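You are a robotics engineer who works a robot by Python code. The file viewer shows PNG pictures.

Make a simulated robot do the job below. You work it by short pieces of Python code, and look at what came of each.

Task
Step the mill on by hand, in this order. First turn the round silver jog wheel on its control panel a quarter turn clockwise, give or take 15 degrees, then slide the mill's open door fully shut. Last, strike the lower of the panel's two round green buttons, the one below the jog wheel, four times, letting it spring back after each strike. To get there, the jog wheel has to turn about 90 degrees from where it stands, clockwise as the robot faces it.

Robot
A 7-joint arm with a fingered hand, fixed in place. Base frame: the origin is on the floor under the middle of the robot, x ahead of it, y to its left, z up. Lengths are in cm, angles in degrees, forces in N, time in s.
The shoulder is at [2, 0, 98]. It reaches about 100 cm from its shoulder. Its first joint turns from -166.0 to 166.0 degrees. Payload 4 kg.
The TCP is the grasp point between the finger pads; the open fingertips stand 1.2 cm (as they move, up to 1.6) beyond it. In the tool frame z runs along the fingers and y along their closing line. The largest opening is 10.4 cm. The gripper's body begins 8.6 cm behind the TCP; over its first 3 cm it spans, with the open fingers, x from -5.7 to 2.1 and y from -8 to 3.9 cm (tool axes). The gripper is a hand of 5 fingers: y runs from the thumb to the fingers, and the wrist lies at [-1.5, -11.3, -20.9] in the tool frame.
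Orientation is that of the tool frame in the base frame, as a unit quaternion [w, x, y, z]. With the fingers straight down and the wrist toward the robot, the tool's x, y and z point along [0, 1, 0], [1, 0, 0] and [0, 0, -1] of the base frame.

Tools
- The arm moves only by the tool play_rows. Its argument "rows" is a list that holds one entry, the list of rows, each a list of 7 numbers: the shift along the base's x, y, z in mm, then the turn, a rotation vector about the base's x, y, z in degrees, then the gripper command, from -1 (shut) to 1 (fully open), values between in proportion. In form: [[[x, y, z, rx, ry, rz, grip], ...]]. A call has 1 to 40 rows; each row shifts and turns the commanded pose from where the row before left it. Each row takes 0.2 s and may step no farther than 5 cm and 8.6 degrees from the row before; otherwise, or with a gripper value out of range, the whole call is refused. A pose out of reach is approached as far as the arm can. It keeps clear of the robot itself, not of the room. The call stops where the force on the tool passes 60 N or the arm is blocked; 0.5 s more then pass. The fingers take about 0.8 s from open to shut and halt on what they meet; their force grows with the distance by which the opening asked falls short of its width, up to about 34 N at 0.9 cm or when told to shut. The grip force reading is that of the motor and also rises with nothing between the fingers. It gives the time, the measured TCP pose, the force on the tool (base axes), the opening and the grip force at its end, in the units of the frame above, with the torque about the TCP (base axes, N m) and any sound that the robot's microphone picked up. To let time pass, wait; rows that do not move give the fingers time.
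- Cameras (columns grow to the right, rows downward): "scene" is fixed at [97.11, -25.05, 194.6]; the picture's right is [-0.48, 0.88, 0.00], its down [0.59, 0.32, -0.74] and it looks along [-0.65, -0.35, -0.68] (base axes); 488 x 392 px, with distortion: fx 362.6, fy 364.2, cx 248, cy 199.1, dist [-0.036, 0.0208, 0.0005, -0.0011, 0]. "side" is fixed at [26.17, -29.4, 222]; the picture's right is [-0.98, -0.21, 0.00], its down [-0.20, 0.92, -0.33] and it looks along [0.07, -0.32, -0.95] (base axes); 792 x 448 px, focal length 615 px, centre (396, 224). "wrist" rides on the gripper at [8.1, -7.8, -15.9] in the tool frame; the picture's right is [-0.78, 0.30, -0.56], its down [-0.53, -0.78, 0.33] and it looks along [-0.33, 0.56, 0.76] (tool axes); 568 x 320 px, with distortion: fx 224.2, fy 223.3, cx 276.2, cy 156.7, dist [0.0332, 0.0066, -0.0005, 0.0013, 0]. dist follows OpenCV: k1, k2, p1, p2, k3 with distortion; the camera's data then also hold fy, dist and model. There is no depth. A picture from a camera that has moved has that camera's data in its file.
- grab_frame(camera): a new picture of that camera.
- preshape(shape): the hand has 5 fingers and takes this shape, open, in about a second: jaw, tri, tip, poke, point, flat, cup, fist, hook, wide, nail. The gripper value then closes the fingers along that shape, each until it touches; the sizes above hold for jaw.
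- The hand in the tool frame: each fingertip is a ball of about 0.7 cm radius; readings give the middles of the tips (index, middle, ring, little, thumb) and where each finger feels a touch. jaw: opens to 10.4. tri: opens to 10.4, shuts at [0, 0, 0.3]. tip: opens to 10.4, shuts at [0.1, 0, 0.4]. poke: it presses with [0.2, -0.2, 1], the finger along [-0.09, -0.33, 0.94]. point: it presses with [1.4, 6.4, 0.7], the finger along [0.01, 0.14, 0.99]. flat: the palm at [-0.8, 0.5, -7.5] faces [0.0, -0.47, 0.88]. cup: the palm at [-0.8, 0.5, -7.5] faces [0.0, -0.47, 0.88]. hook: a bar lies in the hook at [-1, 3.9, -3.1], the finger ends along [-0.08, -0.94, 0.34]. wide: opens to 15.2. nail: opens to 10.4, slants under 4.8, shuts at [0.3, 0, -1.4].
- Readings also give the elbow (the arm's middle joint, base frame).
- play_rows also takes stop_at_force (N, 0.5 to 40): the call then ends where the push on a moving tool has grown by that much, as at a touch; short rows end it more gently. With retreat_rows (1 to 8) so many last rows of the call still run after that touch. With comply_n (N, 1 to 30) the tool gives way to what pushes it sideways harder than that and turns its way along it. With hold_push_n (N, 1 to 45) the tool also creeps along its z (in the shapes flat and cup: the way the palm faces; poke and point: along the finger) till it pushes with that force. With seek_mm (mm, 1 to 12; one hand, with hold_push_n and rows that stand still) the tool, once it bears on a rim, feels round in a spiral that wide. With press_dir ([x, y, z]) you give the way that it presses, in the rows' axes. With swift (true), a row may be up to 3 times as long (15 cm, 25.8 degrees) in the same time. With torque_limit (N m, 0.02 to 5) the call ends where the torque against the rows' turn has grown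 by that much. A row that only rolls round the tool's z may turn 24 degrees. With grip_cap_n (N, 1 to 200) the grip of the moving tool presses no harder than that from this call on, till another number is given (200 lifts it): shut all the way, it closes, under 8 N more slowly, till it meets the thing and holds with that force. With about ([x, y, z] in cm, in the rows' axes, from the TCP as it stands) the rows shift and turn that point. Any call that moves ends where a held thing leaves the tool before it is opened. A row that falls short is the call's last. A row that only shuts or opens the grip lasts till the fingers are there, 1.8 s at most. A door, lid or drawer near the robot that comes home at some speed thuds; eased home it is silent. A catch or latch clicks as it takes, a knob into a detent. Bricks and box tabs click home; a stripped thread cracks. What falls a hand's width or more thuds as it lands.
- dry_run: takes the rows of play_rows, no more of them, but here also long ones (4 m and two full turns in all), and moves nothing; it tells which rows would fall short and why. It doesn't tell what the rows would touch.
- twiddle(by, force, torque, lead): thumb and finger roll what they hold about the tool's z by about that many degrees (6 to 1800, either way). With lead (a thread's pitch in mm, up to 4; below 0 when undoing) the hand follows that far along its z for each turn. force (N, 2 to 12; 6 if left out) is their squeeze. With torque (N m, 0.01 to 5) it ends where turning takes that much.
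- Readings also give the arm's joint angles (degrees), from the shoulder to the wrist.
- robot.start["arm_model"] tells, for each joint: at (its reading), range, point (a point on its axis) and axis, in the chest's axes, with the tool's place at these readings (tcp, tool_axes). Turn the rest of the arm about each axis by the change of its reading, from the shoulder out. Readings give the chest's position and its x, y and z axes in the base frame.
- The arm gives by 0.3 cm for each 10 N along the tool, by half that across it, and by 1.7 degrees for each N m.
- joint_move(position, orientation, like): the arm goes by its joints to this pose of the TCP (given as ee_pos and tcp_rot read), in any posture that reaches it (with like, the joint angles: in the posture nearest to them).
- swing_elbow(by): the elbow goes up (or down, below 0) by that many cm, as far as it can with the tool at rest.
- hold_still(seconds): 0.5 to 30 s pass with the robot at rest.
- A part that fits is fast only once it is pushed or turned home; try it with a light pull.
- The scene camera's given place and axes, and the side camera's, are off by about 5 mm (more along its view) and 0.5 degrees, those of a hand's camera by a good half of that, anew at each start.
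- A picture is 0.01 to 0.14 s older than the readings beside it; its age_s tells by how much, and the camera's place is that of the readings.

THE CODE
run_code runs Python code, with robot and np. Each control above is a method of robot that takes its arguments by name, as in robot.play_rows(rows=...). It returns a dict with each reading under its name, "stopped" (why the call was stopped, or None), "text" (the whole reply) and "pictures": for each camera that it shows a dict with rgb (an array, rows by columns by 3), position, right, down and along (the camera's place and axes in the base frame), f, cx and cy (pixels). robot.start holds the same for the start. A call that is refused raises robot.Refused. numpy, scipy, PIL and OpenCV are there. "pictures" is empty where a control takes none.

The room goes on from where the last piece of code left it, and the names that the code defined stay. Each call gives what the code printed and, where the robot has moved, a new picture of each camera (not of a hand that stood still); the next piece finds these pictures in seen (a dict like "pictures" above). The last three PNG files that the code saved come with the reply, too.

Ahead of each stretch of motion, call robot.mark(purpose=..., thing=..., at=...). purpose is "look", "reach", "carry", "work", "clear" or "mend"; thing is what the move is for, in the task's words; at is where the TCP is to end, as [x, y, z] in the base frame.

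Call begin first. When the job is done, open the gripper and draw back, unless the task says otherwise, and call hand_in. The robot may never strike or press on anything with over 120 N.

Request:
begin()

```text
The code runs in /workdir/runs/start0.
time: 0.0
ee_pos: [31.42, -3.77, 120.61]
tcp_rot: [0.0, 0.707, 0.707, 0.0]
force: [0.4, 0.1, 0.2]
torque: [0.01, 0.02, 0.04]
opening: 10.37
gripper_force: 0.1
shape: jaw
fingertips: [[0.64, 5.75, 0.28], [-1.12, 5.86, 0.38], [-2.72, 5.91, -0.02], [-4.26, 5.75, -1.95], [0.04, -5.9, 0.19]]
joint angles: [-27.1, -32.4, -20.4, 102.8, -15.3, 70.8, 6.3]
elbow: [-15.96, -9.3, 130.28]
chest position: [0.04, -0.14, 98.07]
chest axes: [[1.0, 0.0, 0.0], [0.0, 1.0, 0.0], [0.0, 0.0, 1.0]]
at 0 s; pictures: scene, wrist, side
```

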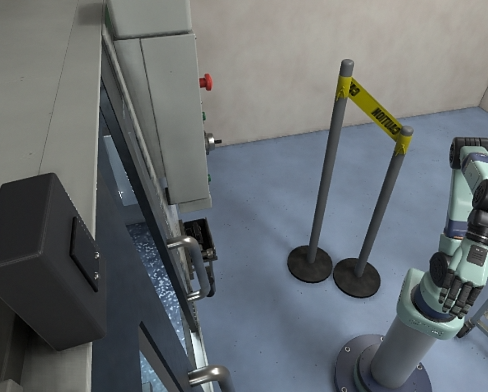

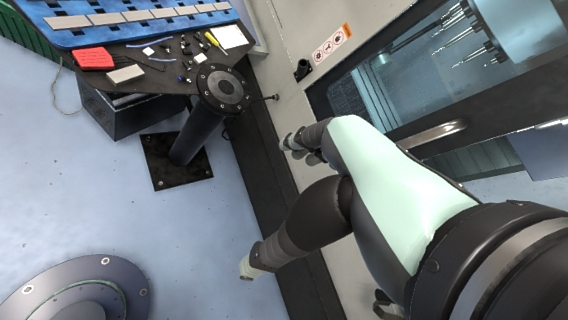

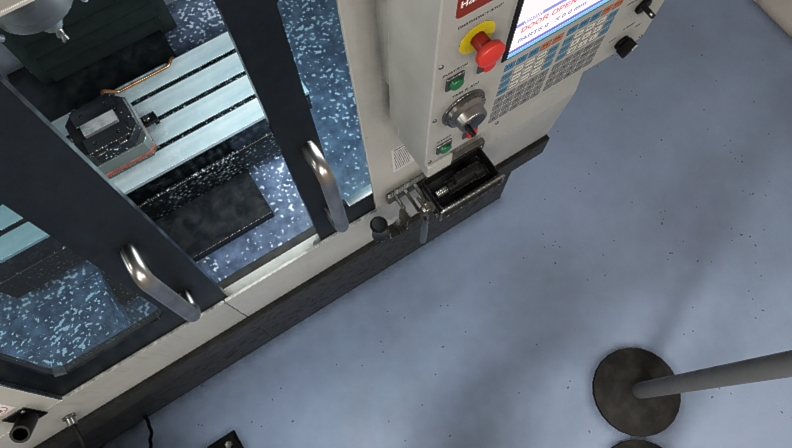

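```python
import numpy as np, cv2
from PIL import Image
S=robot.start
print(S.keys())
for k,v in S['pictures'].items():
    print(k,{a:(b if a!='rgb' else b.shape) for a,b in v.items()})
print(S['arm_model'])
print(S['text'])
def up(img,box,s,name):
    x0,y0,x1,y1=box
    im=Image.fromarray(img[y0:y1,x0:x1]).resize(((x1-x0)*s,(y1-y0)*s),Image.BICUBIC); im.save(name)
P=S['pictures']
up(P['side']['rgb'],(380,0,580,200),5,'a.png')
up(P['scene']['rgb'],(140,50,260,230),6,'b.png')
up(P['side']['rgb'],(0,0,792,448),2,'c.png')
```

```text
dict_keys(['stopped', 'text', 'time', 'ee_pos', 'tcp_rot', 'force', 'torque', 'opening', 'gripper_force', 'shape', 'fingertips', 'joint angles', 'elbow', 'chest position', 'chest axes', 'pictures', 'arm_model'])
scene {'position': array([ 97.11, -25.05, 194.6 ]), 'right': array([-0.479 ,  0.8778,  0.    ]), 'down': array([ 0.5931,  0.3237, -0.7372]), 'along': array([-0.6471, -0.3531, -0.6757]), 'f': 362.6, 'cx': 248.0, 'cy': 199.1, 'fy': 364.2, 'dist': array([-0.036 ,  0.0208,  0.0005, -0.0011,  0.    ]), 'model': 'radial', 'age_s': 0.112, 'rgb': (392, 488, 3)}
wrist {'position': array([ 23.33,   4.21, 136.69]), 'right': array([ 0.2959, -0.7759,  0.5572]), 'down': array([-0.7765, -0.535 , -0.3327]), 'along': array([ 0.5563, -0.3342, -0.7608]), 'f': 224.2, 'cx': 276.2, 'cy': 156.7, 'fy': 223.3, 'dist': array([ 0.0332,  0.0066, -0.0005,  0.0013,  0.    ]), 'model': 'radial', 'age_s': 0.121, 'rgb': (320, 568, 3)}
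side {'position': array([ 26.17, -29.4 , 222.  ]), 'right': array([-0.9772, -0.2123,  0.    ]), 'down': array([-0.2007,  0.9241, -0.3253]), 'along': array([ 0.0691, -0.3179, -0.9456]), 'f': 615.4, 'cx': 396.0, 'cy': 224.0, 'age_s': 0.126, 'rgb': (448, 792, 3)}
{'at': [-27.12, -32.44, -20.39, 102.84, -15.28, 70.83, 6.3], 'range': [[-164.0, 164.0], [-84.0, 118.0], [-147.0, 147.0], [2.0, 152.0], [-164.0, 164.0], [-115.0, 115.0], [-172.0, 172.0]], 'point': [[2.0, 0.0, -19.0], [2.0, 0.0, 0.0], [-3.44, -2.79, 9.62], [-16.14, -9.29, 32.07], [-4.62, -8.03, 35.75], [19.86, -5.35, 43.57], [24.07, -5.35, 37.98]], 'axis': [[0.0, 0.0, -1.0], [-0.4559, 0.89, 0.0], [-0.4774, -0.2446, 0.844], [-0.1656, 0.9683, 0.1869], [0.9474, 0.1036, 0.3027], [-0.0876, 0.994, -0.066], [0.6018, 0.0, -0.7987]], 'slides': [False, False, False, False, False, False, False], 'tcp': [31.21, -3.85, 22.65], 'tool_axes': [[0.0, 1.0, 0.0], [1.0, 0.0, -0.0001], [-0.0001, 0.0, -1.0]]}
time: 0.0
ee_pos: [31.42, -3.77, 120.61]
tcp_rot: [0.0, 0.707, 0.707, 0.0]
force: [0.4, 0.1, 0.2]
torque: [0.01, 0.02, 0.04]
opening: 10.37
gripper_force: 0.1
shape: jaw
fingertips: [[0.64, 5.75, 0.28], [-1.12, 5.86, 0.38], [-2.72, 5.91, -0.02], [-4.26, 5.75, -1.95], [0.04, -5.9, 0.19]]
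joint angles: [-27.1, -32.4, -20.4, 102.8, -15.3, 70.8, 6.3]
elbow: [-15.96, -9.3, 130.28]
chest position: [0.04, -0.14, 98.07]
chest axes: [[1.0, 0.0, 0.0], [0.0, 1.0, 0.0], [0.0, 0.0, 1.0]]
at 0 s; pictures: a.png, b.png, c.png
```

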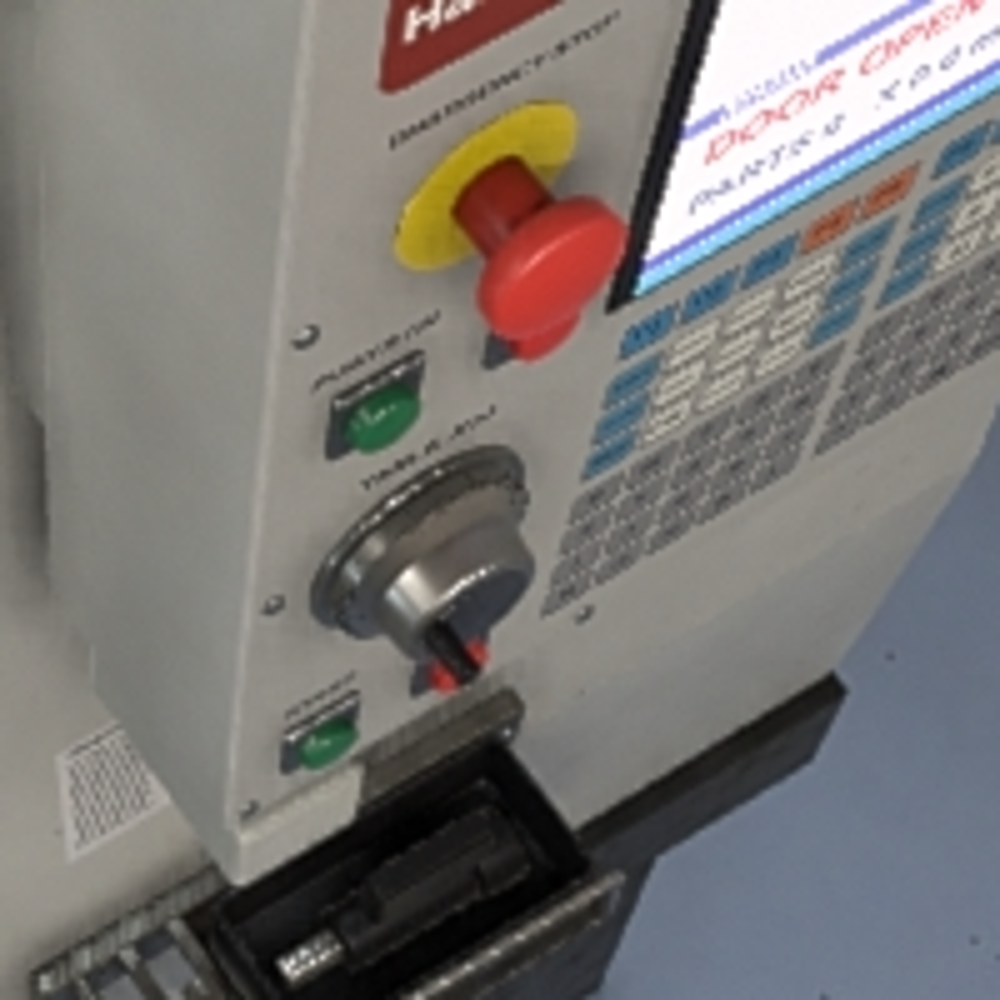

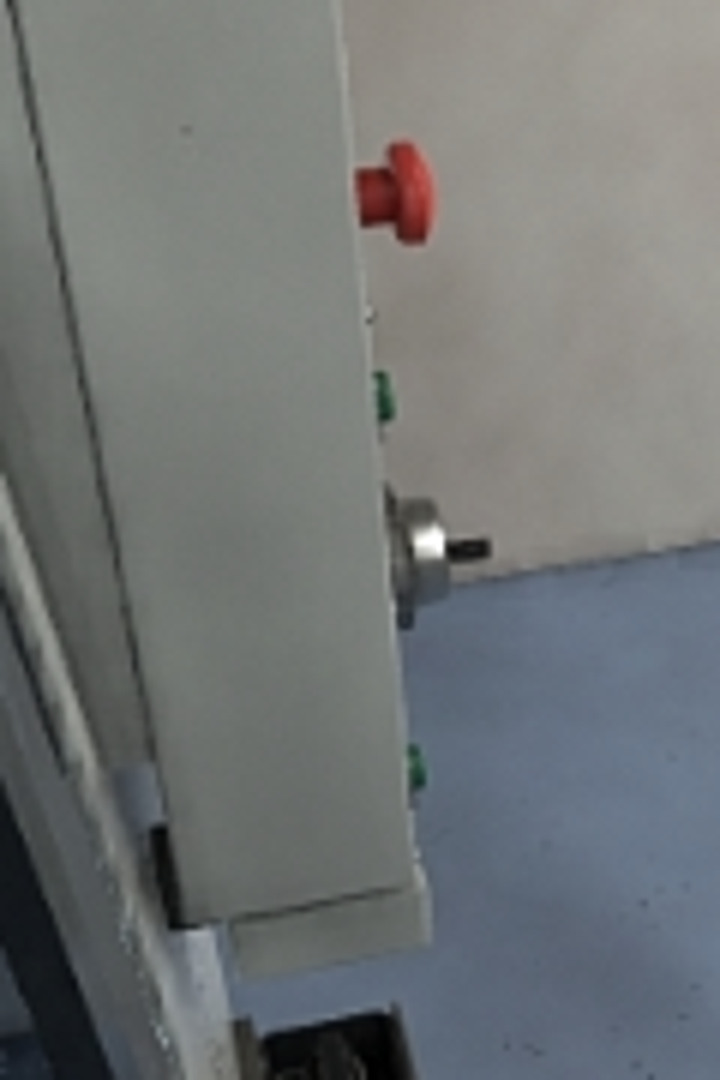

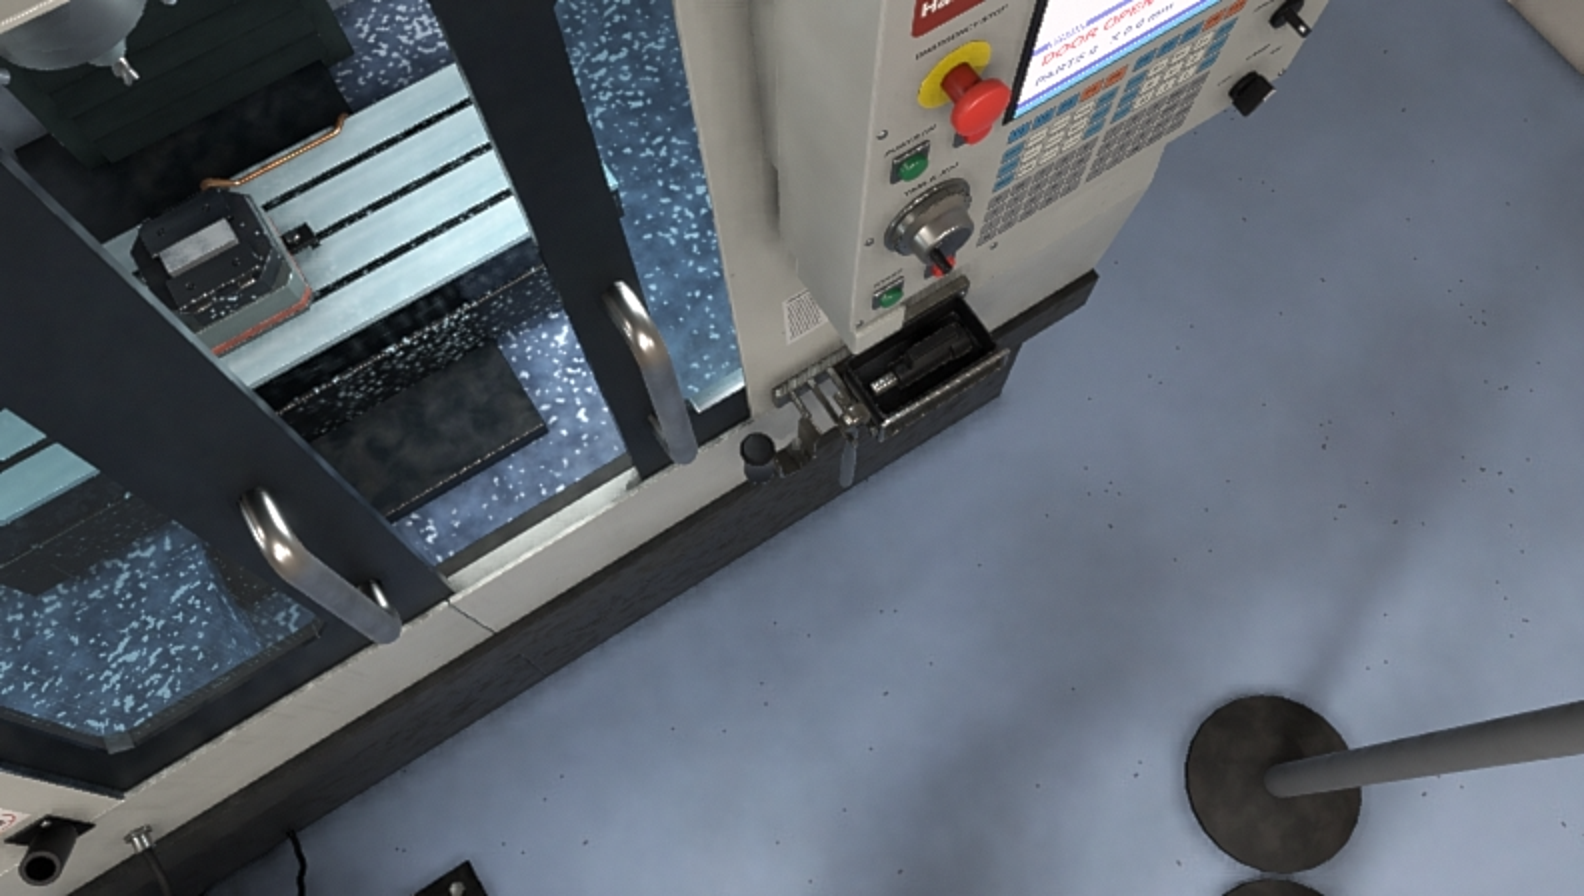

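```python
def ray(c,u,v):
    K=np.array([[c['f'],0,c['cx']],[0,c.get('fy',c['f']),c['cy']],[0,0,1.]])
    d=c.get('dist',np.zeros(5))
    p=cv2.undistortPoints(np.array([[[u,v]]],float),K,np.array(d,float))[0,0]
    r=p[0]*c['right']+p[1]*c['down']+c['along']
    return np.array(c['position'],float),r/np.linalg.norm(r)
def proj(c,X):
    X=np.atleast_2d(np.array(X,float))-c['position']
    Q=np.stack([X@c['right'],X@c['down'],X@c['along']],1)
    K=np.array([[c['f'],0,c['cx']],[0,c.get('fy',c['f']),c['cy']],[0,0,1.]])
    d=c.get('dist',np.zeros(5))
    return cv2.projectPoints(Q,np.zeros(3),np.zeros(3),K,np.array(d,float))[0][:,0]
def tri(*obs):
    A=np.zeros((3,3));b=np.zeros(3);R=[]
    for c,u,v in obs:
        o,r=ray(c,u,v);M=np.eye(3)-np.outer(r,r);A+=M;b+=M@o;R.append((o,M))
    X=np.linalg.solve(A,b)
    return X.round(2),[round(float(np.linalg.norm(M@(X-o))),2) for o,M in R]
def pix(box,s,x,y): return box[0]+(x+.5)/s-.5, box[1]+(y+.5)/s-.5
sd,sc=P['side'],P['scene']
A=lambda x,y:(sd,)+pix((380,0),5,x,y)
B=lambda x,y:(sc,)+pix((140,50),6,x,y)
for n,a,b in [('estop',A(555,265),B(428,192)),('green up',A(385,418),B(390,397)),('green low',A(328,742),B(422,767)),('crank tip',A(467,672),B(490,548)),('crank base',A(438,632),B(448,549)),('wheel face',A(475,605),B(447,550)),('corner',A(232,880),B(430,942)),('screw',A(305,335),B(370,315))]:
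    print(n,tri(a,b))
up(P['side']['rgb'],(430,70,510,170),10,'a.png')
up(P['scene']['rgb'],(140,200,260,392),5,'b.png')
up(P['wrist']['rgb'],(0,0,568,320),3,'c.png')
```

```text
estop (array([ 24.01, -76.48, 154.51]), [0.76, 0.76])
green up (array([ 27.67, -76.57, 146.32]), [0.55, 0.55])
green low (array([ 27.72, -76.66, 125.39]), [0.6, 0.6])
crank tip (array([ 23.81, -74.29, 136.88]), [0.51, 0.51])
crank base (array([ 24.97, -75.69, 136.92]), [0.29, 0.29])
wheel face (array([ 23.91, -76.87, 136.12]), [0.67, 0.67])
corner (array([ 30.36, -75.09, 116.04]), [0.46, 0.46])
screw (array([ 30.09, -75.34, 151.64]), [0.46, 0.46])
at 0 s; pictures: a.png, b.png, c.png
```

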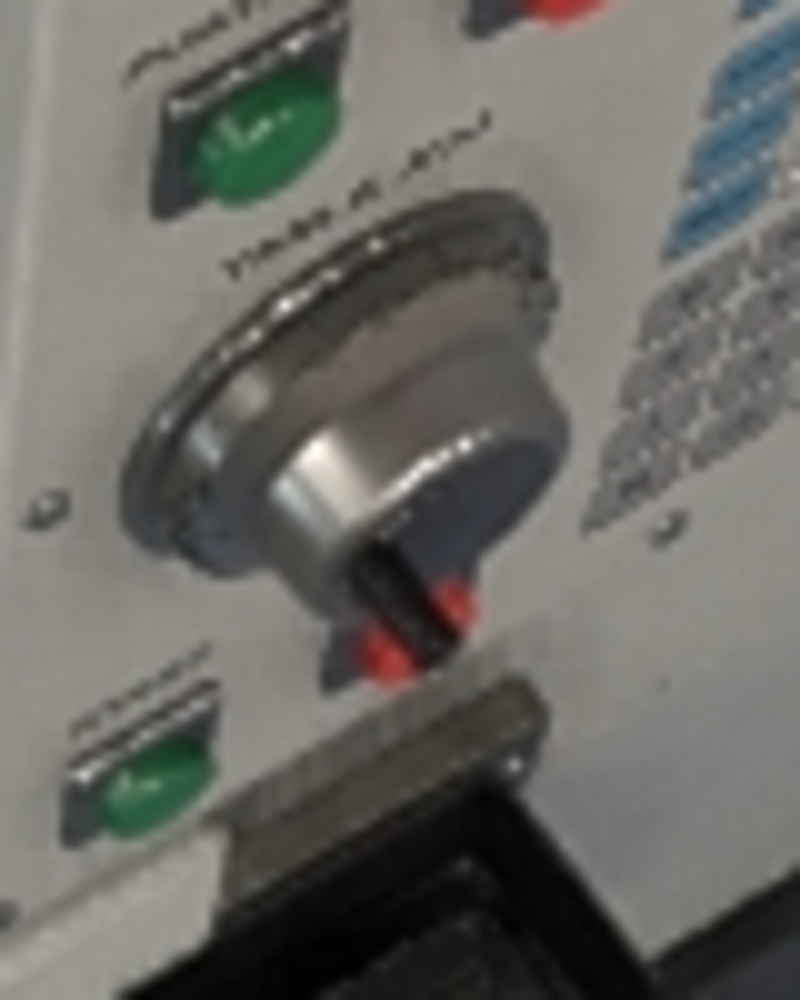

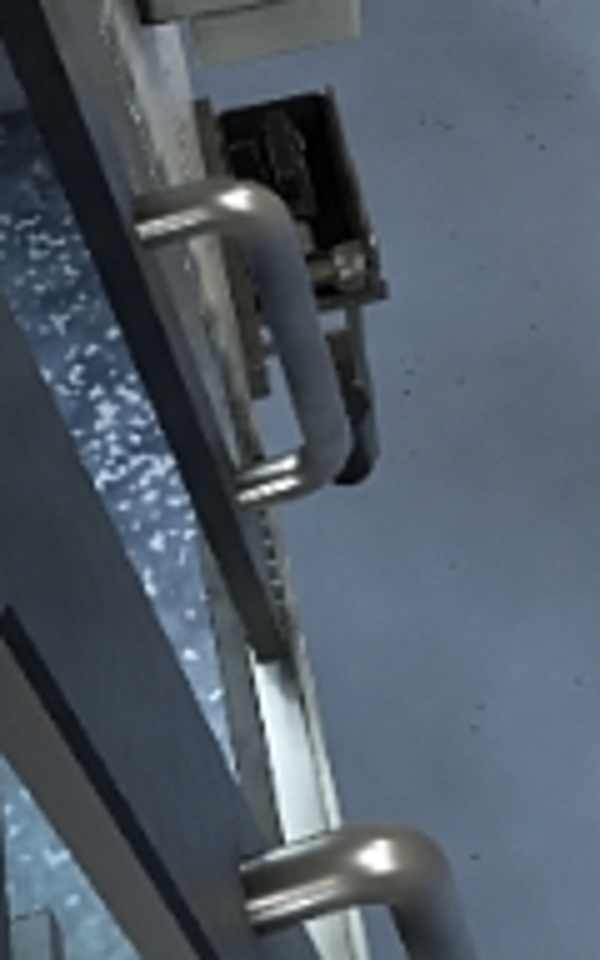

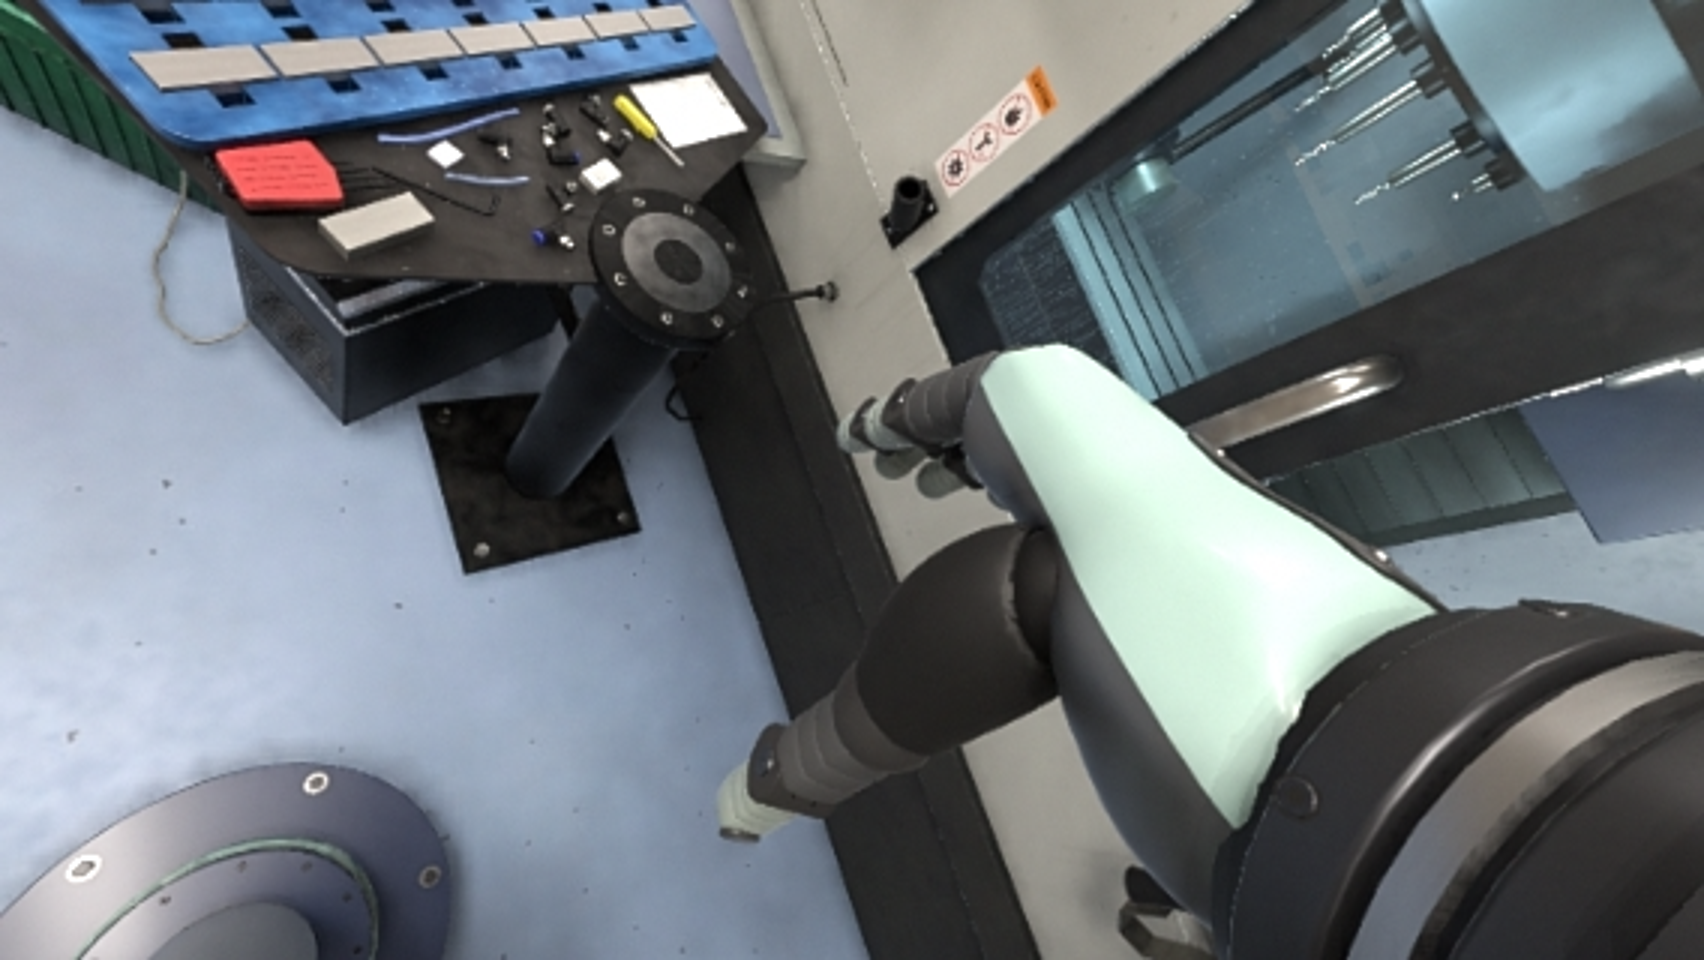

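```python
C=lambda x,y:(sd,)+pix((0,0),2,x,y)
B2=lambda x,y:(sc,)+pix((140,200),5,x,y)
def onz(o,z):
    p,r=ray(*o); return p+r*(z-p[2])/r[2]
# horizontal lines in side picture
for n,a,b in [('floor',C(210,890),C(1000,395)),('sill',C(130,795),C(748,418)),('keys',C(980,245),C(1185,120)),('screen',C(1012,122),C(1215,0))]:
    p,q=onz(a,0),onz(b,0); d=q-p
    print(n,p.round(1),q.round(1),np.degrees(np.arctan2(d[1],d[0])))
for n,a,b in [('R top root',C(617,293),B2(137,220)),('R top bend',C(648,345),B2(250,205)),('R bot bend',C(684,452),B2(325,465)),('R bot root',C(660,420),B2(238,490)),('L top root',C(255,503),B2(245,897)),('L top bend',C(288,555),B2(410,860)),('R door corner',C(643,478),B2(258,660))]:
    print(n,tri(a,b))
up(P['side']['rgb'],(270,110,400,260),7,'a.png')
up(P['side']['rgb'],(90,220,270,340),7,'b.png')
```

```text
floor [122.2  -5.6   0. ] [   5.5 -123.3    0. ] -134.76905559282474
sill [141.5 -17.3   0. ] [  52.1 -108.3    0. ] -134.49020567154065
keys [  14.6 -154.6    0. ] [ -22.7 -192.8    0. ] -134.26538728608716
screen [  12.8 -184.6    0. ] [ -25.7 -224.7    0. ] -133.83716588778972
R top root (array([ 52.19, -74.3 , 121.02]), [0.23, 0.23])
R top bend (array([ 48.22, -69.95, 120.68]), [0.33, 0.33])
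R bot bend (array([ 46.82, -68.7 ,  95.03]), [0.46, 0.46])
R bot root (array([ 50.55, -72.48,  94.13]), [0.05, 0.05])
L top root (array([ 77.69, -48.94, 120.47]), [0.05, 0.05])
L top bend (array([ 73.3 , -44.63, 120.27]), [0.54, 0.54])
R door corner (array([ 53.68, -70.23,  79.1 ]), [0.36, 0.36])
at 0 s; pictures: a.png, b.png
```

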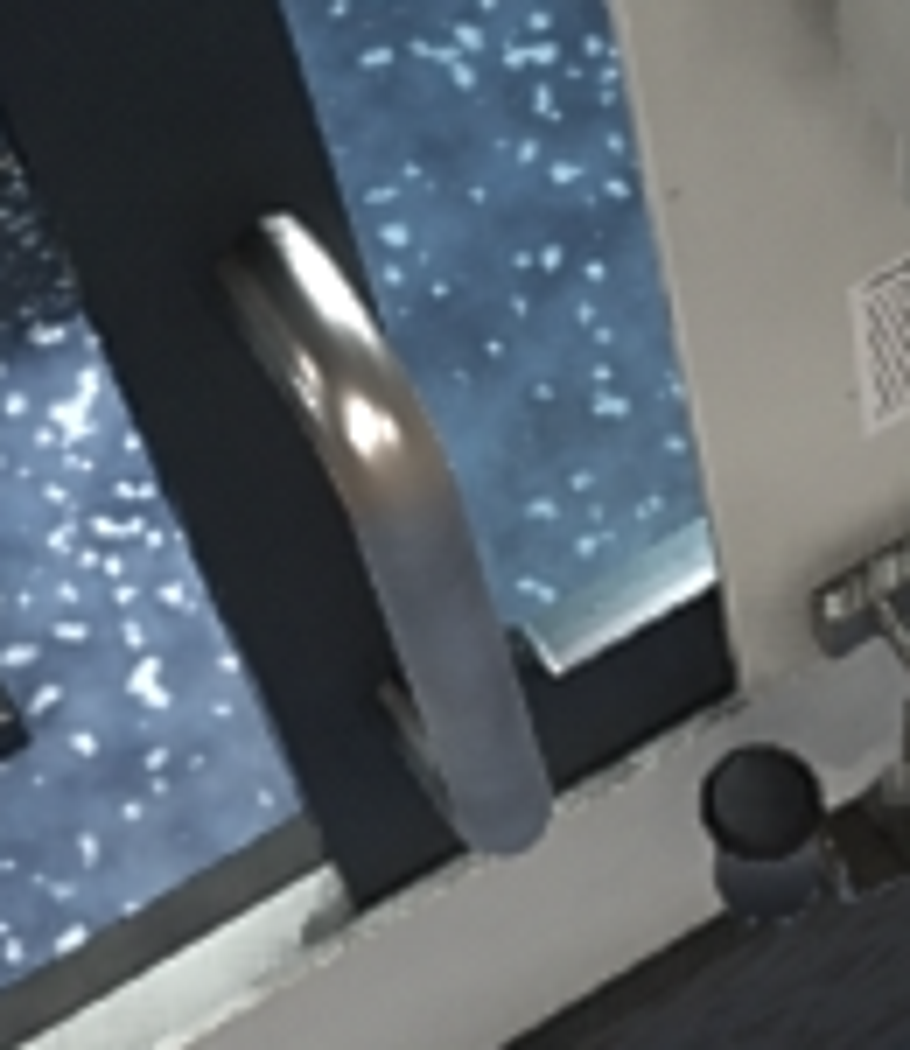

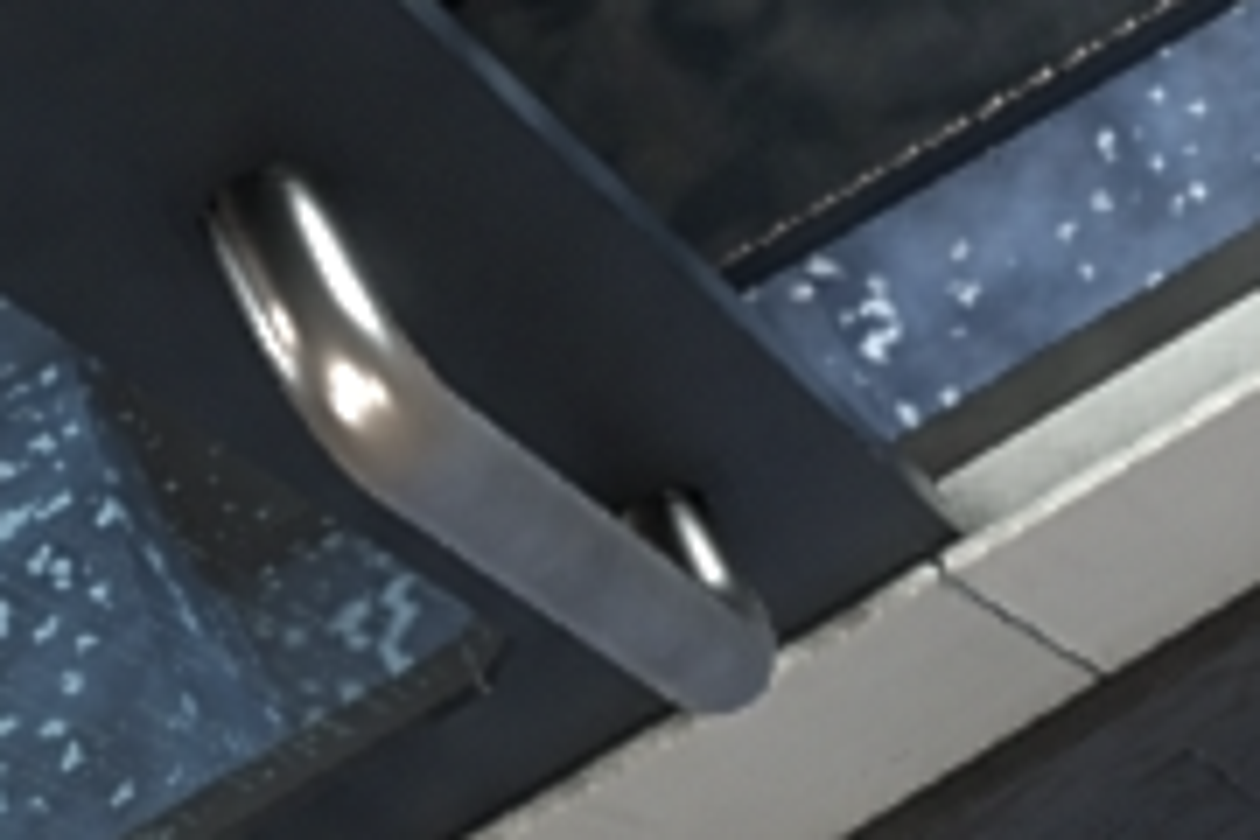

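```python
from scipy.spatial.transform import Rotation as Rot, Slerp
th=np.radians(45.5)
U=np.array([np.cos(th),np.sin(th),0]); N=np.array([np.sin(th),-np.cos(th),0]); Z=np.array([0,0,1.])
M=np.stack([U,N,Z],1)
def tom(X): return (np.array(X)@M).round(2)
def W(a,d,z): return M@np.array([a,d,z],float)
for b,t in [((310,264),(347,63)),((357,278),(407,130))]:
    p=onz((sc,)+b,2); o,r=ray(sc,*t)
    s=np.dot(p[:2]-o[:2],r[:2])/np.dot(r[:2],r[:2]); print('post',p.round(1),(o+s*r).round(1),tom(p))
print(onz((sd,636,391),2))
def Rq(q): return Rot.from_quat([q[1],q[2],q[3],q[0]])
def Rzy(z,y):
    z=np.array(z,float);z/=np.linalg.norm(z);y=np.array(y,float);y-=z*(y@z);y/=np.linalg.norm(y)
    return Rot.from_matrix(np.stack([np.cross(y,z),y,z],1))
cmd={'p':np.array(S['ee_pos'],float),'R':Rq(S['tcp_rot']),'g':1.0}
def mkrows(poses,start=None):
    p,R=(cmd['p'],cmd['R']) if start is None else start
    rows=[]
    for q,Q,g in poses:
        rows.append([float(x) for x in list((q-p)*10)+list(np.degrees((Q*R.inv()).as_rotvec()))+[g]]); p,R=q,Q
    return rows
def ease(n):
    t=np.arange(1,n+1)/n
    return t-np.sin(2*np.pi*t)/(2*np.pi)*0.7
def path(p1,R1,g1,n,via=None,start=None,g0=None,tt=None):
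    p0,R0=(cmd['p'],cmd['R']) if start is None else start
    g0=cmd['g'] if g0 is None else g0
    sl=Slerp([0,1],Rot.concatenate([R0,R1])); out=[]
    for s in (ease(n) if tt is None else tt):
        s=min(max(s,0),1)
        q=p0+(p1-p0)*s if via is None else (1-s)**2*p0+2*s*(1-s)*via+s*s*p1
        out.append((q,sl(s),g0+(g1-g0)*s))
    return out
def chk(rows):
    r=np.array(rows); print('n',len(r),'max step',np.linalg.norm(r[:,:3],axis=1).max().round(1),np.linalg.norm(r[:,3:6],axis=1).max().round(1))
R0w=Rzy(N,Z)
pre=W(-38.1,60,136.1)
ps=path(pre,R0w,0.6,26,via=W(-5,50,130))
rows=mkrows(ps);chk(rows)
print(robot.dry_run(rows=[rows])['text'])
ps2=[(pre,R0w,.6),(W(-38.1,71.6,136.1),R0w,.6)]+[(W(-38.1,71.6,136.1),Rot.from_rotvec(N*np.radians(a))*R0w,0) for a in (30,60,90,100)]
print(robot.dry_run(rows=[mkrows(ps2)]))
```

```text
post [-51.6 -59.6   2. ] [-51.6 -59.6 135.6] [-78.66   4.97   2.  ]
post [-55.6 -29.    2. ] [-55.6 -29.2 110.7] [-59.65 -19.28   2.  ]
[-51.80999941 -61.30245353   2.        ]
n 26 max step 45.0 6.4
every row is in reach
fingertips at the last pose, as now bent (base frame): [[16.5, -69.1, 141.9], [15.4, -70.4, 142.0], [13.9, -71.3, 142.0], [11.5, -71.0, 141.8], [16.0, -69.5, 130.2]]
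{'stopped': None, 'text': 'every row is in reach\nfingertips at the last pose, as now bent (base frame): [[20.3, -81.8, 135.7], [20.5, -81.7, 134.0], [20.4, -81.2, 132.4], [19.4, -79.6, 130.9], [28.4, -73.4, 137.2]]', 'every row is in reach': '', 'fingertips at the last pose, as now bent (base frame)': [[20.3, -81.8, 135.7], [20.5, -81.7, 134.0], [20.4, -81.2, 132.4], [19.4, -79.6, 130.9], [28.4, -73.4, 137.2]], 'pictures': {}}
at 0 s; pictures: scene, wrist, side
```

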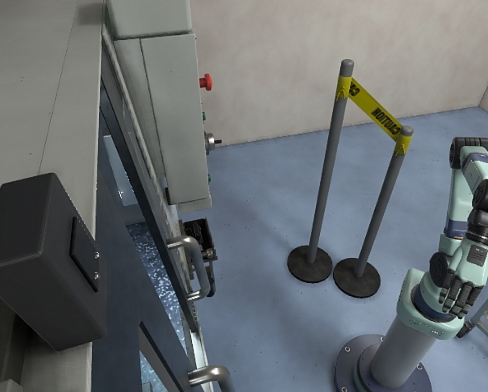

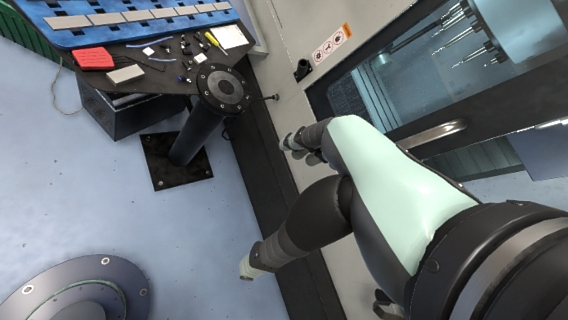

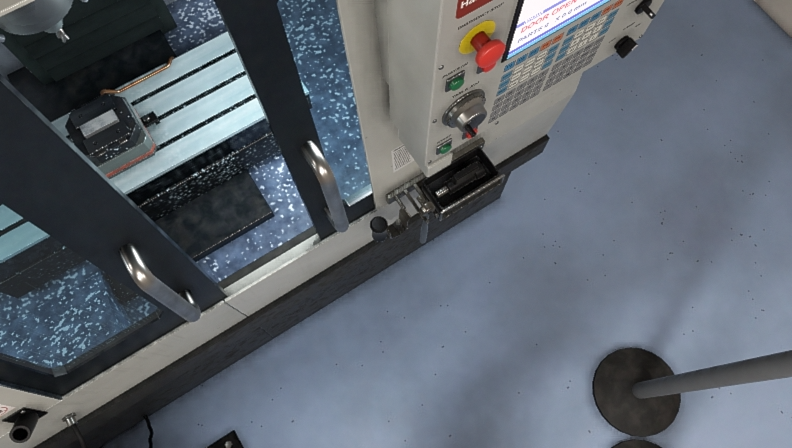

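```python
def run(poses,show=True,**kw):
    rows=mkrows(poses)
    r=robot.play_rows(rows=[rows],**kw)
    if r['stopped'] is None:
        cmd['p'],cmd['R'],cmd['g']=poses[-1]
    else:
        cmd['p'],cmd['R'],cmd['g']=np.array(r['ee_pos'],float),Rq(r['tcp_rot']),poses[-1][2]
    if show: print(r['text']); print('mill coords',tom(r['ee_pos']),'force',tom(r['force']))
    return r
robot.mark(purpose='reach',thing='jog wheel',at=[float(x) for x in pre.round(1)])
r=robot.preshape(shape='tri');print(r['text'])
cmd['p']=np.array(r['ee_pos'],float)
r=run(path(pre,R0w,0.6,24,via=W(-8,46,130)))
```

```text
time: 0.9
ee_pos: [31.41, -3.77, 120.61]
tcp_rot: [0.0, 0.707, 0.707, 0.0]
force: [-0.2, -0.6, 0.3]
torque: [0.0, 0.01, -0.03]
opening: 10.22
gripper_force: 0.0
shape: tri
fingertips: [[0.83, 5.83, 0.25], [-0.89, 5.85, 0.43], [-2.49, -0.81, -4.98], [-3.61, -0.93, -5.47], [0.04, -5.9, 0.19]]
joint angles: [-27.1, -32.4, -20.4, 102.8, -15.3, 70.8, 6.3]
elbow: [-15.96, -9.3, 130.28]
chest position: [0.04, -0.14, 98.07]
chest axes: [[1.0, 0.0, 0.0], [0.0, 1.0, 0.0], [0.0, 0.0, 1.0]]
time: 6.3
ee_pos: [15.83, -69.5, 135.98]
tcp_rot: [0.653, 0.65, 0.275, 0.274]
force: [-0.7, 0.4, -0.3]
torque: [-0.01, 0.01, 0.01]
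opening: 8.32
gripper_force: 0.1
shape: tri
fingertips: [[0.91, 4.78, 0.34], [-0.75, 4.91, 0.4], [-2.54, -0.78, -5.55], [-3.58, -0.75, -6.19], [0.0, -5.01, 0.29]]
joint angles: [-57.2, -84.2, -52.7, 70.7, -3.8, 6.8, -88.9]
elbow: [-18.79, -31.85, 101.92]
joints allow a turn about the tool's z of: [220.0, -110.0]
chest position: [0.04, -0.14, 98.07]
chest axes: [[1.0, 0.0, 0.0], [0.0, 1.0, 0.0], [0.0, 0.0, 1.0]]
mill coords [-38.48  60.   135.98] force [-0.21 -0.78 -0.3 ]
at 6 s; pictures: scene, wrist, side
```

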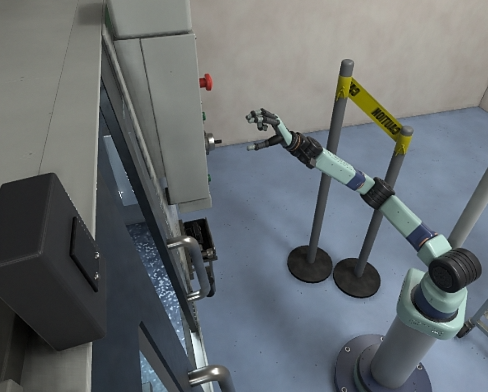

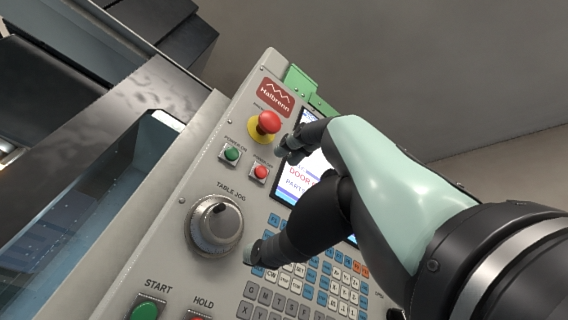

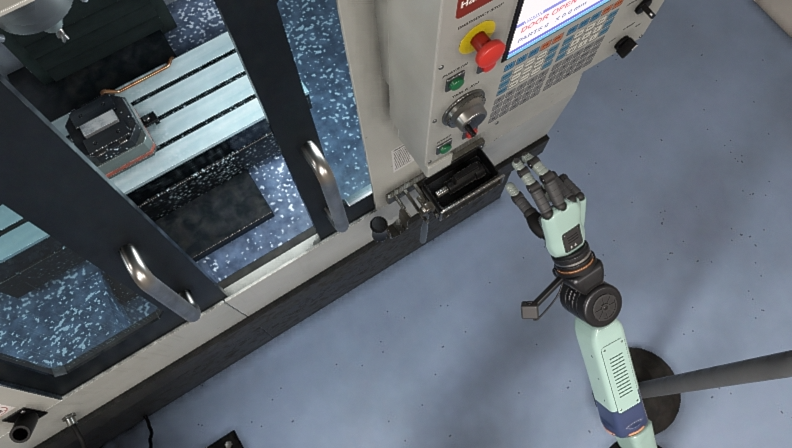

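```python
V1=dict(seen); r1=r
w=V1['wrist']
print({a:b for a,b in w.items() if a!='rgb'}, tom(w['position']))
up(w['rgb'],(170,180,260,270),11,'a.png')
up(w['rgb'],(110,90,310,320),5,'b.png')
up(V1['side']['rgb'],(480,130,620,270),7,'c.png')
```

```text
{'position': array([ 10.2 , -52.5 , 128.14]), 'right': array([-0.9405, -0.1642,  0.2974]), 'down': array([-0.1369, -0.6179, -0.7743]), 'along': array([ 0.3109, -0.7689,  0.5587]), 'f': 224.2, 'cx': 276.2, 'cy': 156.7, 'fy': 223.3, 'dist': array([ 0.0332,  0.0066, -0.0005,  0.0013,  0.    ]), 'model': 'radial', 'age_s': 0.106} [-30.3   44.07 128.14]
at 6 s; pictures: a.png, b.png, c.png
```

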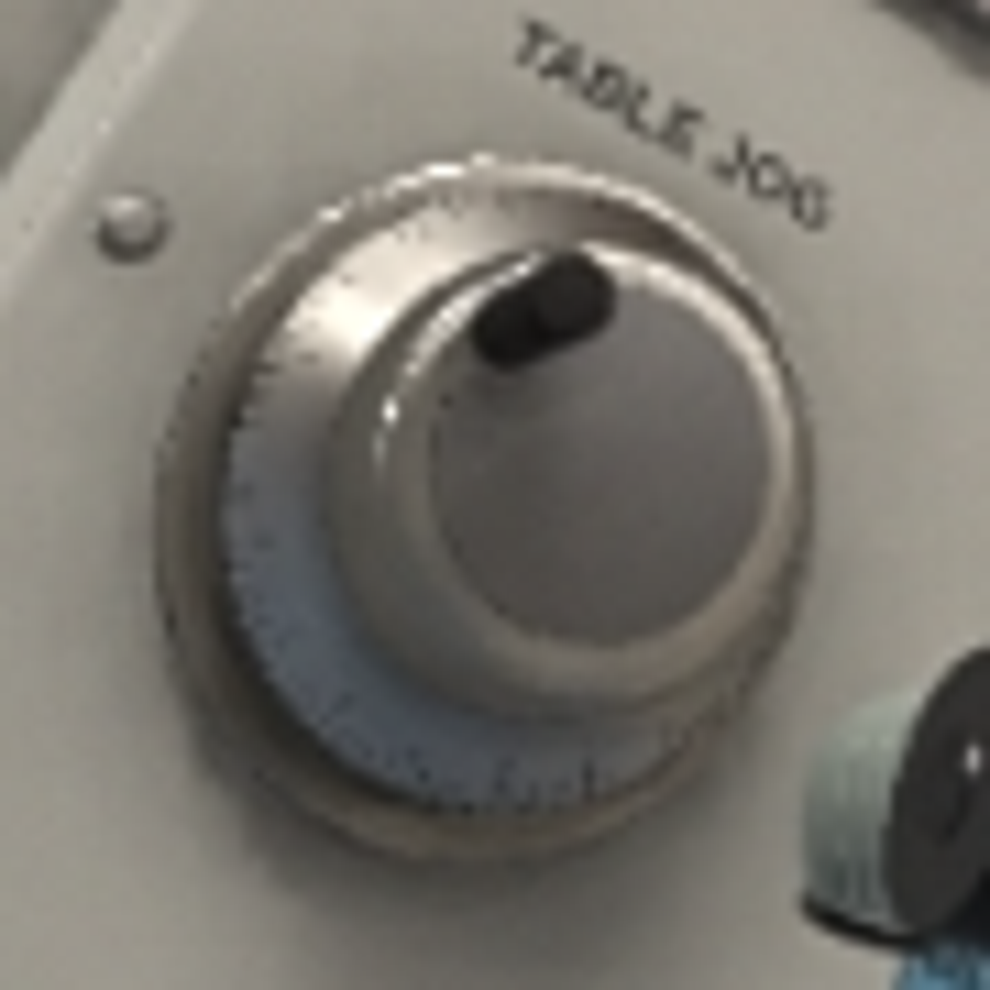

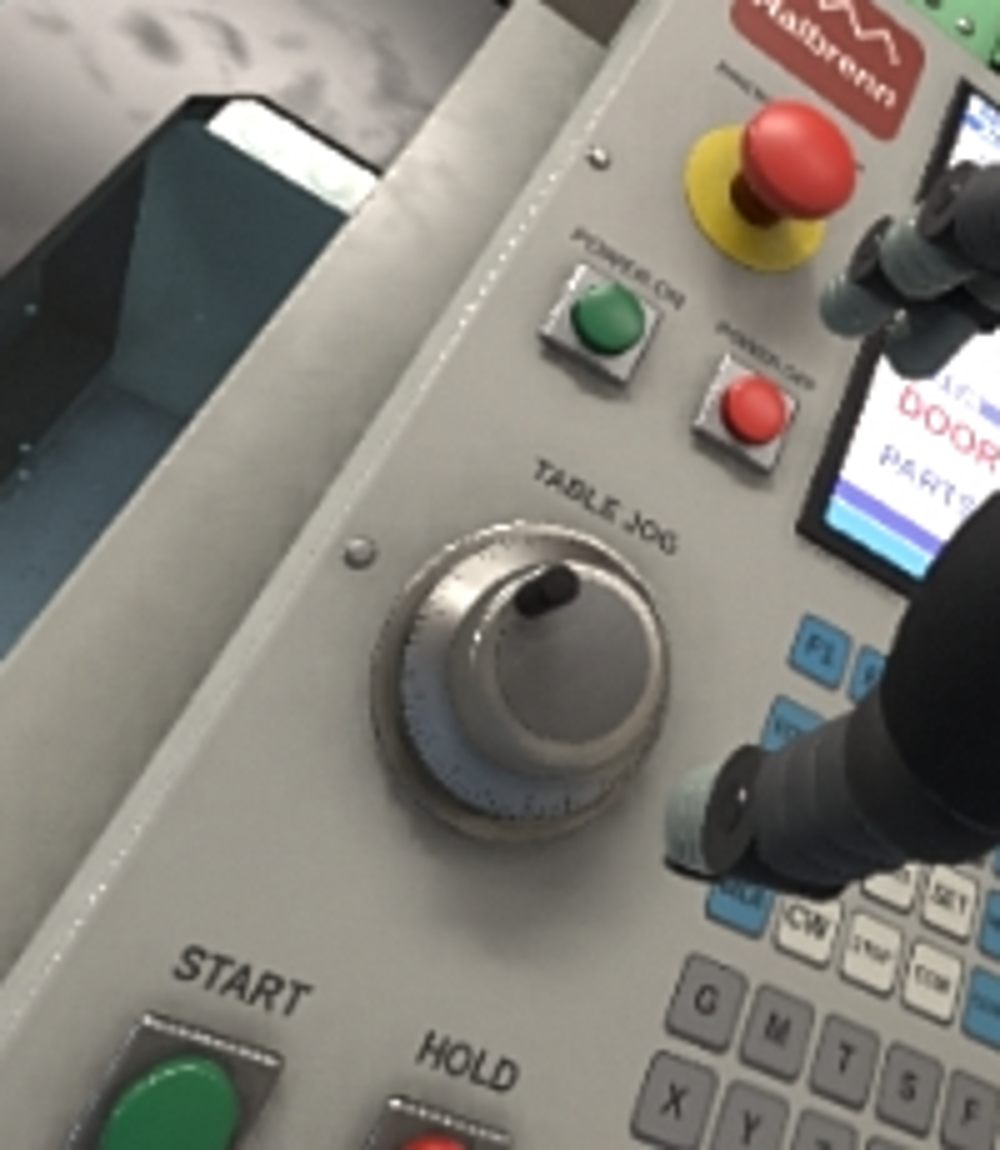

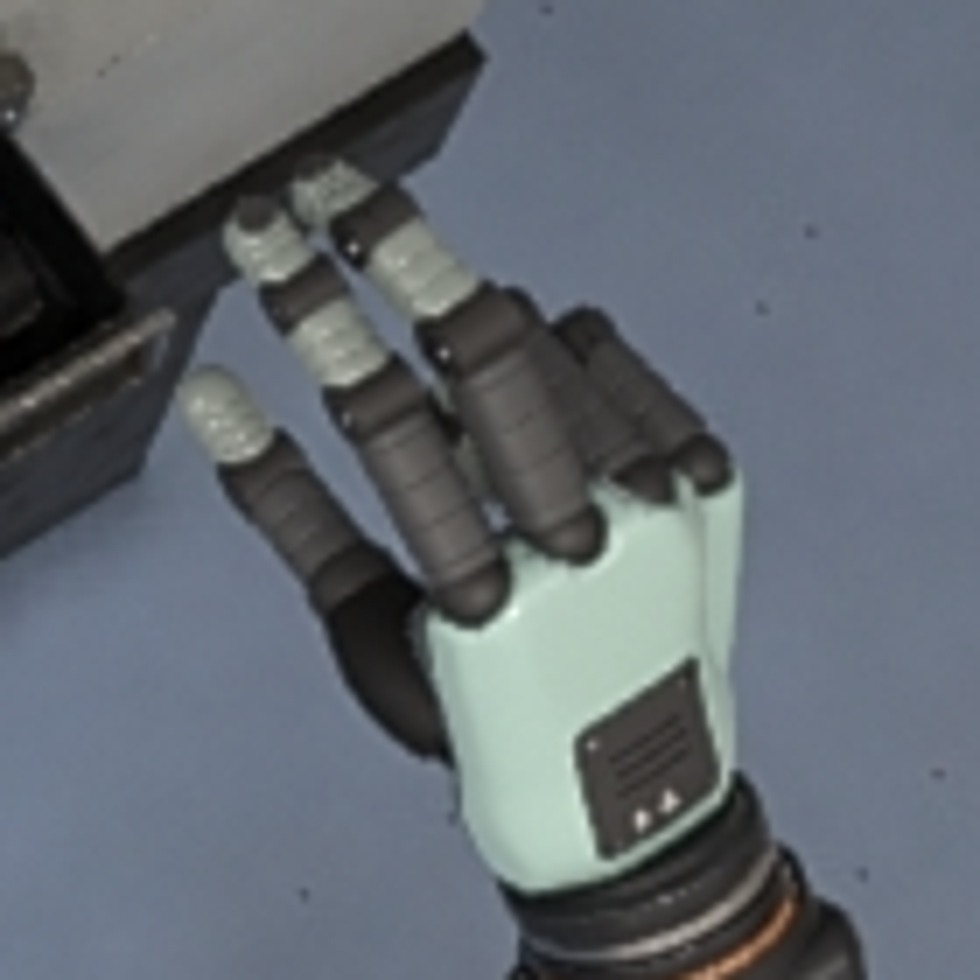

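```python
Wa=lambda x,y:(w,)+pix((170,180),11,x,y)
Wb=lambda x,y:(w,)+pix((110,90),5,x,y)
A10=lambda x,y:(sd,)+pix((430,70),10,x,y)
def T(n,*o):
    X,e=tri(*o); print(n,tom(X),e); return X
for n,a,b,c in [('estop',A(555,265),B(428,192),Wb(803,158)),('green up',A(385,418),B(390,397),Wb(610,318)),('green low',A(328,742),B(422,767),Wb(172,1125)),('crank tip',A(467,672),B(490,548),Wa(575,293)),('crank base',A(438,632),B(448,549),Wa(507,335)),('wheel face',A10(447,520),B(447,550),Wa(603,462)),('screw',A(305,335),B(370,315),Wb(597,157))]:
    T(n+' all',a,b,c);T('   side+wrist',a,c);T('   scene+wrist',b,c)
T('screw2',A(272,603),Wa(130,228))
def tips(r): return np.array(r['ee_pos'])+Rq(r['tcp_rot']).apply(np.array(r['fingertips']))
tp=tips(r1)
def draw(c,X,box,s,name):
    x0,y0,x1,y1=box
    im=cv2.resize(c['rgb'][y0:y1,x0:x1],None,fx=s,fy=s,interpolation=cv2.INTER_CUBIC)
    for u,v in proj(c,X): cv2.circle(im,(int((u-x0+.5)*s),int((v-y0+.5)*s)),3,(255,0,255),-1)
    Image.fromarray(im).save(name)
draw(V1['side'],tp,(490,140,570,220),10,'a.png')
draw(V1['scene'],tp,(230,95,310,165),12,'b.png')
draw(V1['wrist'],tp,(220,110,350,290),5,'c.png')
```

```text
estop all [-38.5   70.96 153.72] [0.82, 0.97, 0.43]
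   side+wrist [-38.74  71.75 153.85] [0.15, 0.15]
   scene+wrist [-38.62  70.26 153.17] [0.46, 0.46]
green up all [-35.79  73.52 145.73] [0.63, 0.66, 0.27]
   side+wrist [-35.96  74.13 145.83] [0.17, 0.17]
   scene+wrist [-35.95  72.9  145.34] [0.15, 0.15]
green low all [-35.72  73.53 124.91] [0.65, 0.65, 0.27]
   side+wrist [-36.    74.27 124.77] [0.16, 0.16]
   scene+wrist [-35.75  72.94 124.78] [0.23, 0.23]
crank tip all [-36.81  69.08 136.36] [0.6, 0.57, 0.24]
   side+wrist [-37.01  69.65 136.4 ] [0.18, 0.18]
   scene+wrist [-36.88  68.49 136.09] [0.0, 0.0]
crank base all [-36.96  70.94 136.32] [0.4, 0.41, 0.22]
   side+wrist [-37.05  71.37 136.22] [0.1, 0.1]
   scene+wrist [-37.04  70.55 136.15] [0.15, 0.15]
wheel face all [-38.49  70.95 135.54] [0.68, 0.65, 0.22]
   side+wrist [-38.75  71.64 135.54] [0.13, 0.13]
   scene+wrist [-38.49  70.31 135.26] [0.05, 0.05]
screw all [-33.13  74.41 151.16] [0.52, 0.57, 0.25]
   side+wrist [-33.23  74.9  151.27] [0.13, 0.13]
   scene+wrist [-33.32  73.89 150.78] [0.18, 0.18]
screw2 [-33.3   75.   136.36] [0.15, 0.15]
at 6 s; pictures: a.png, b.png, c.png
```

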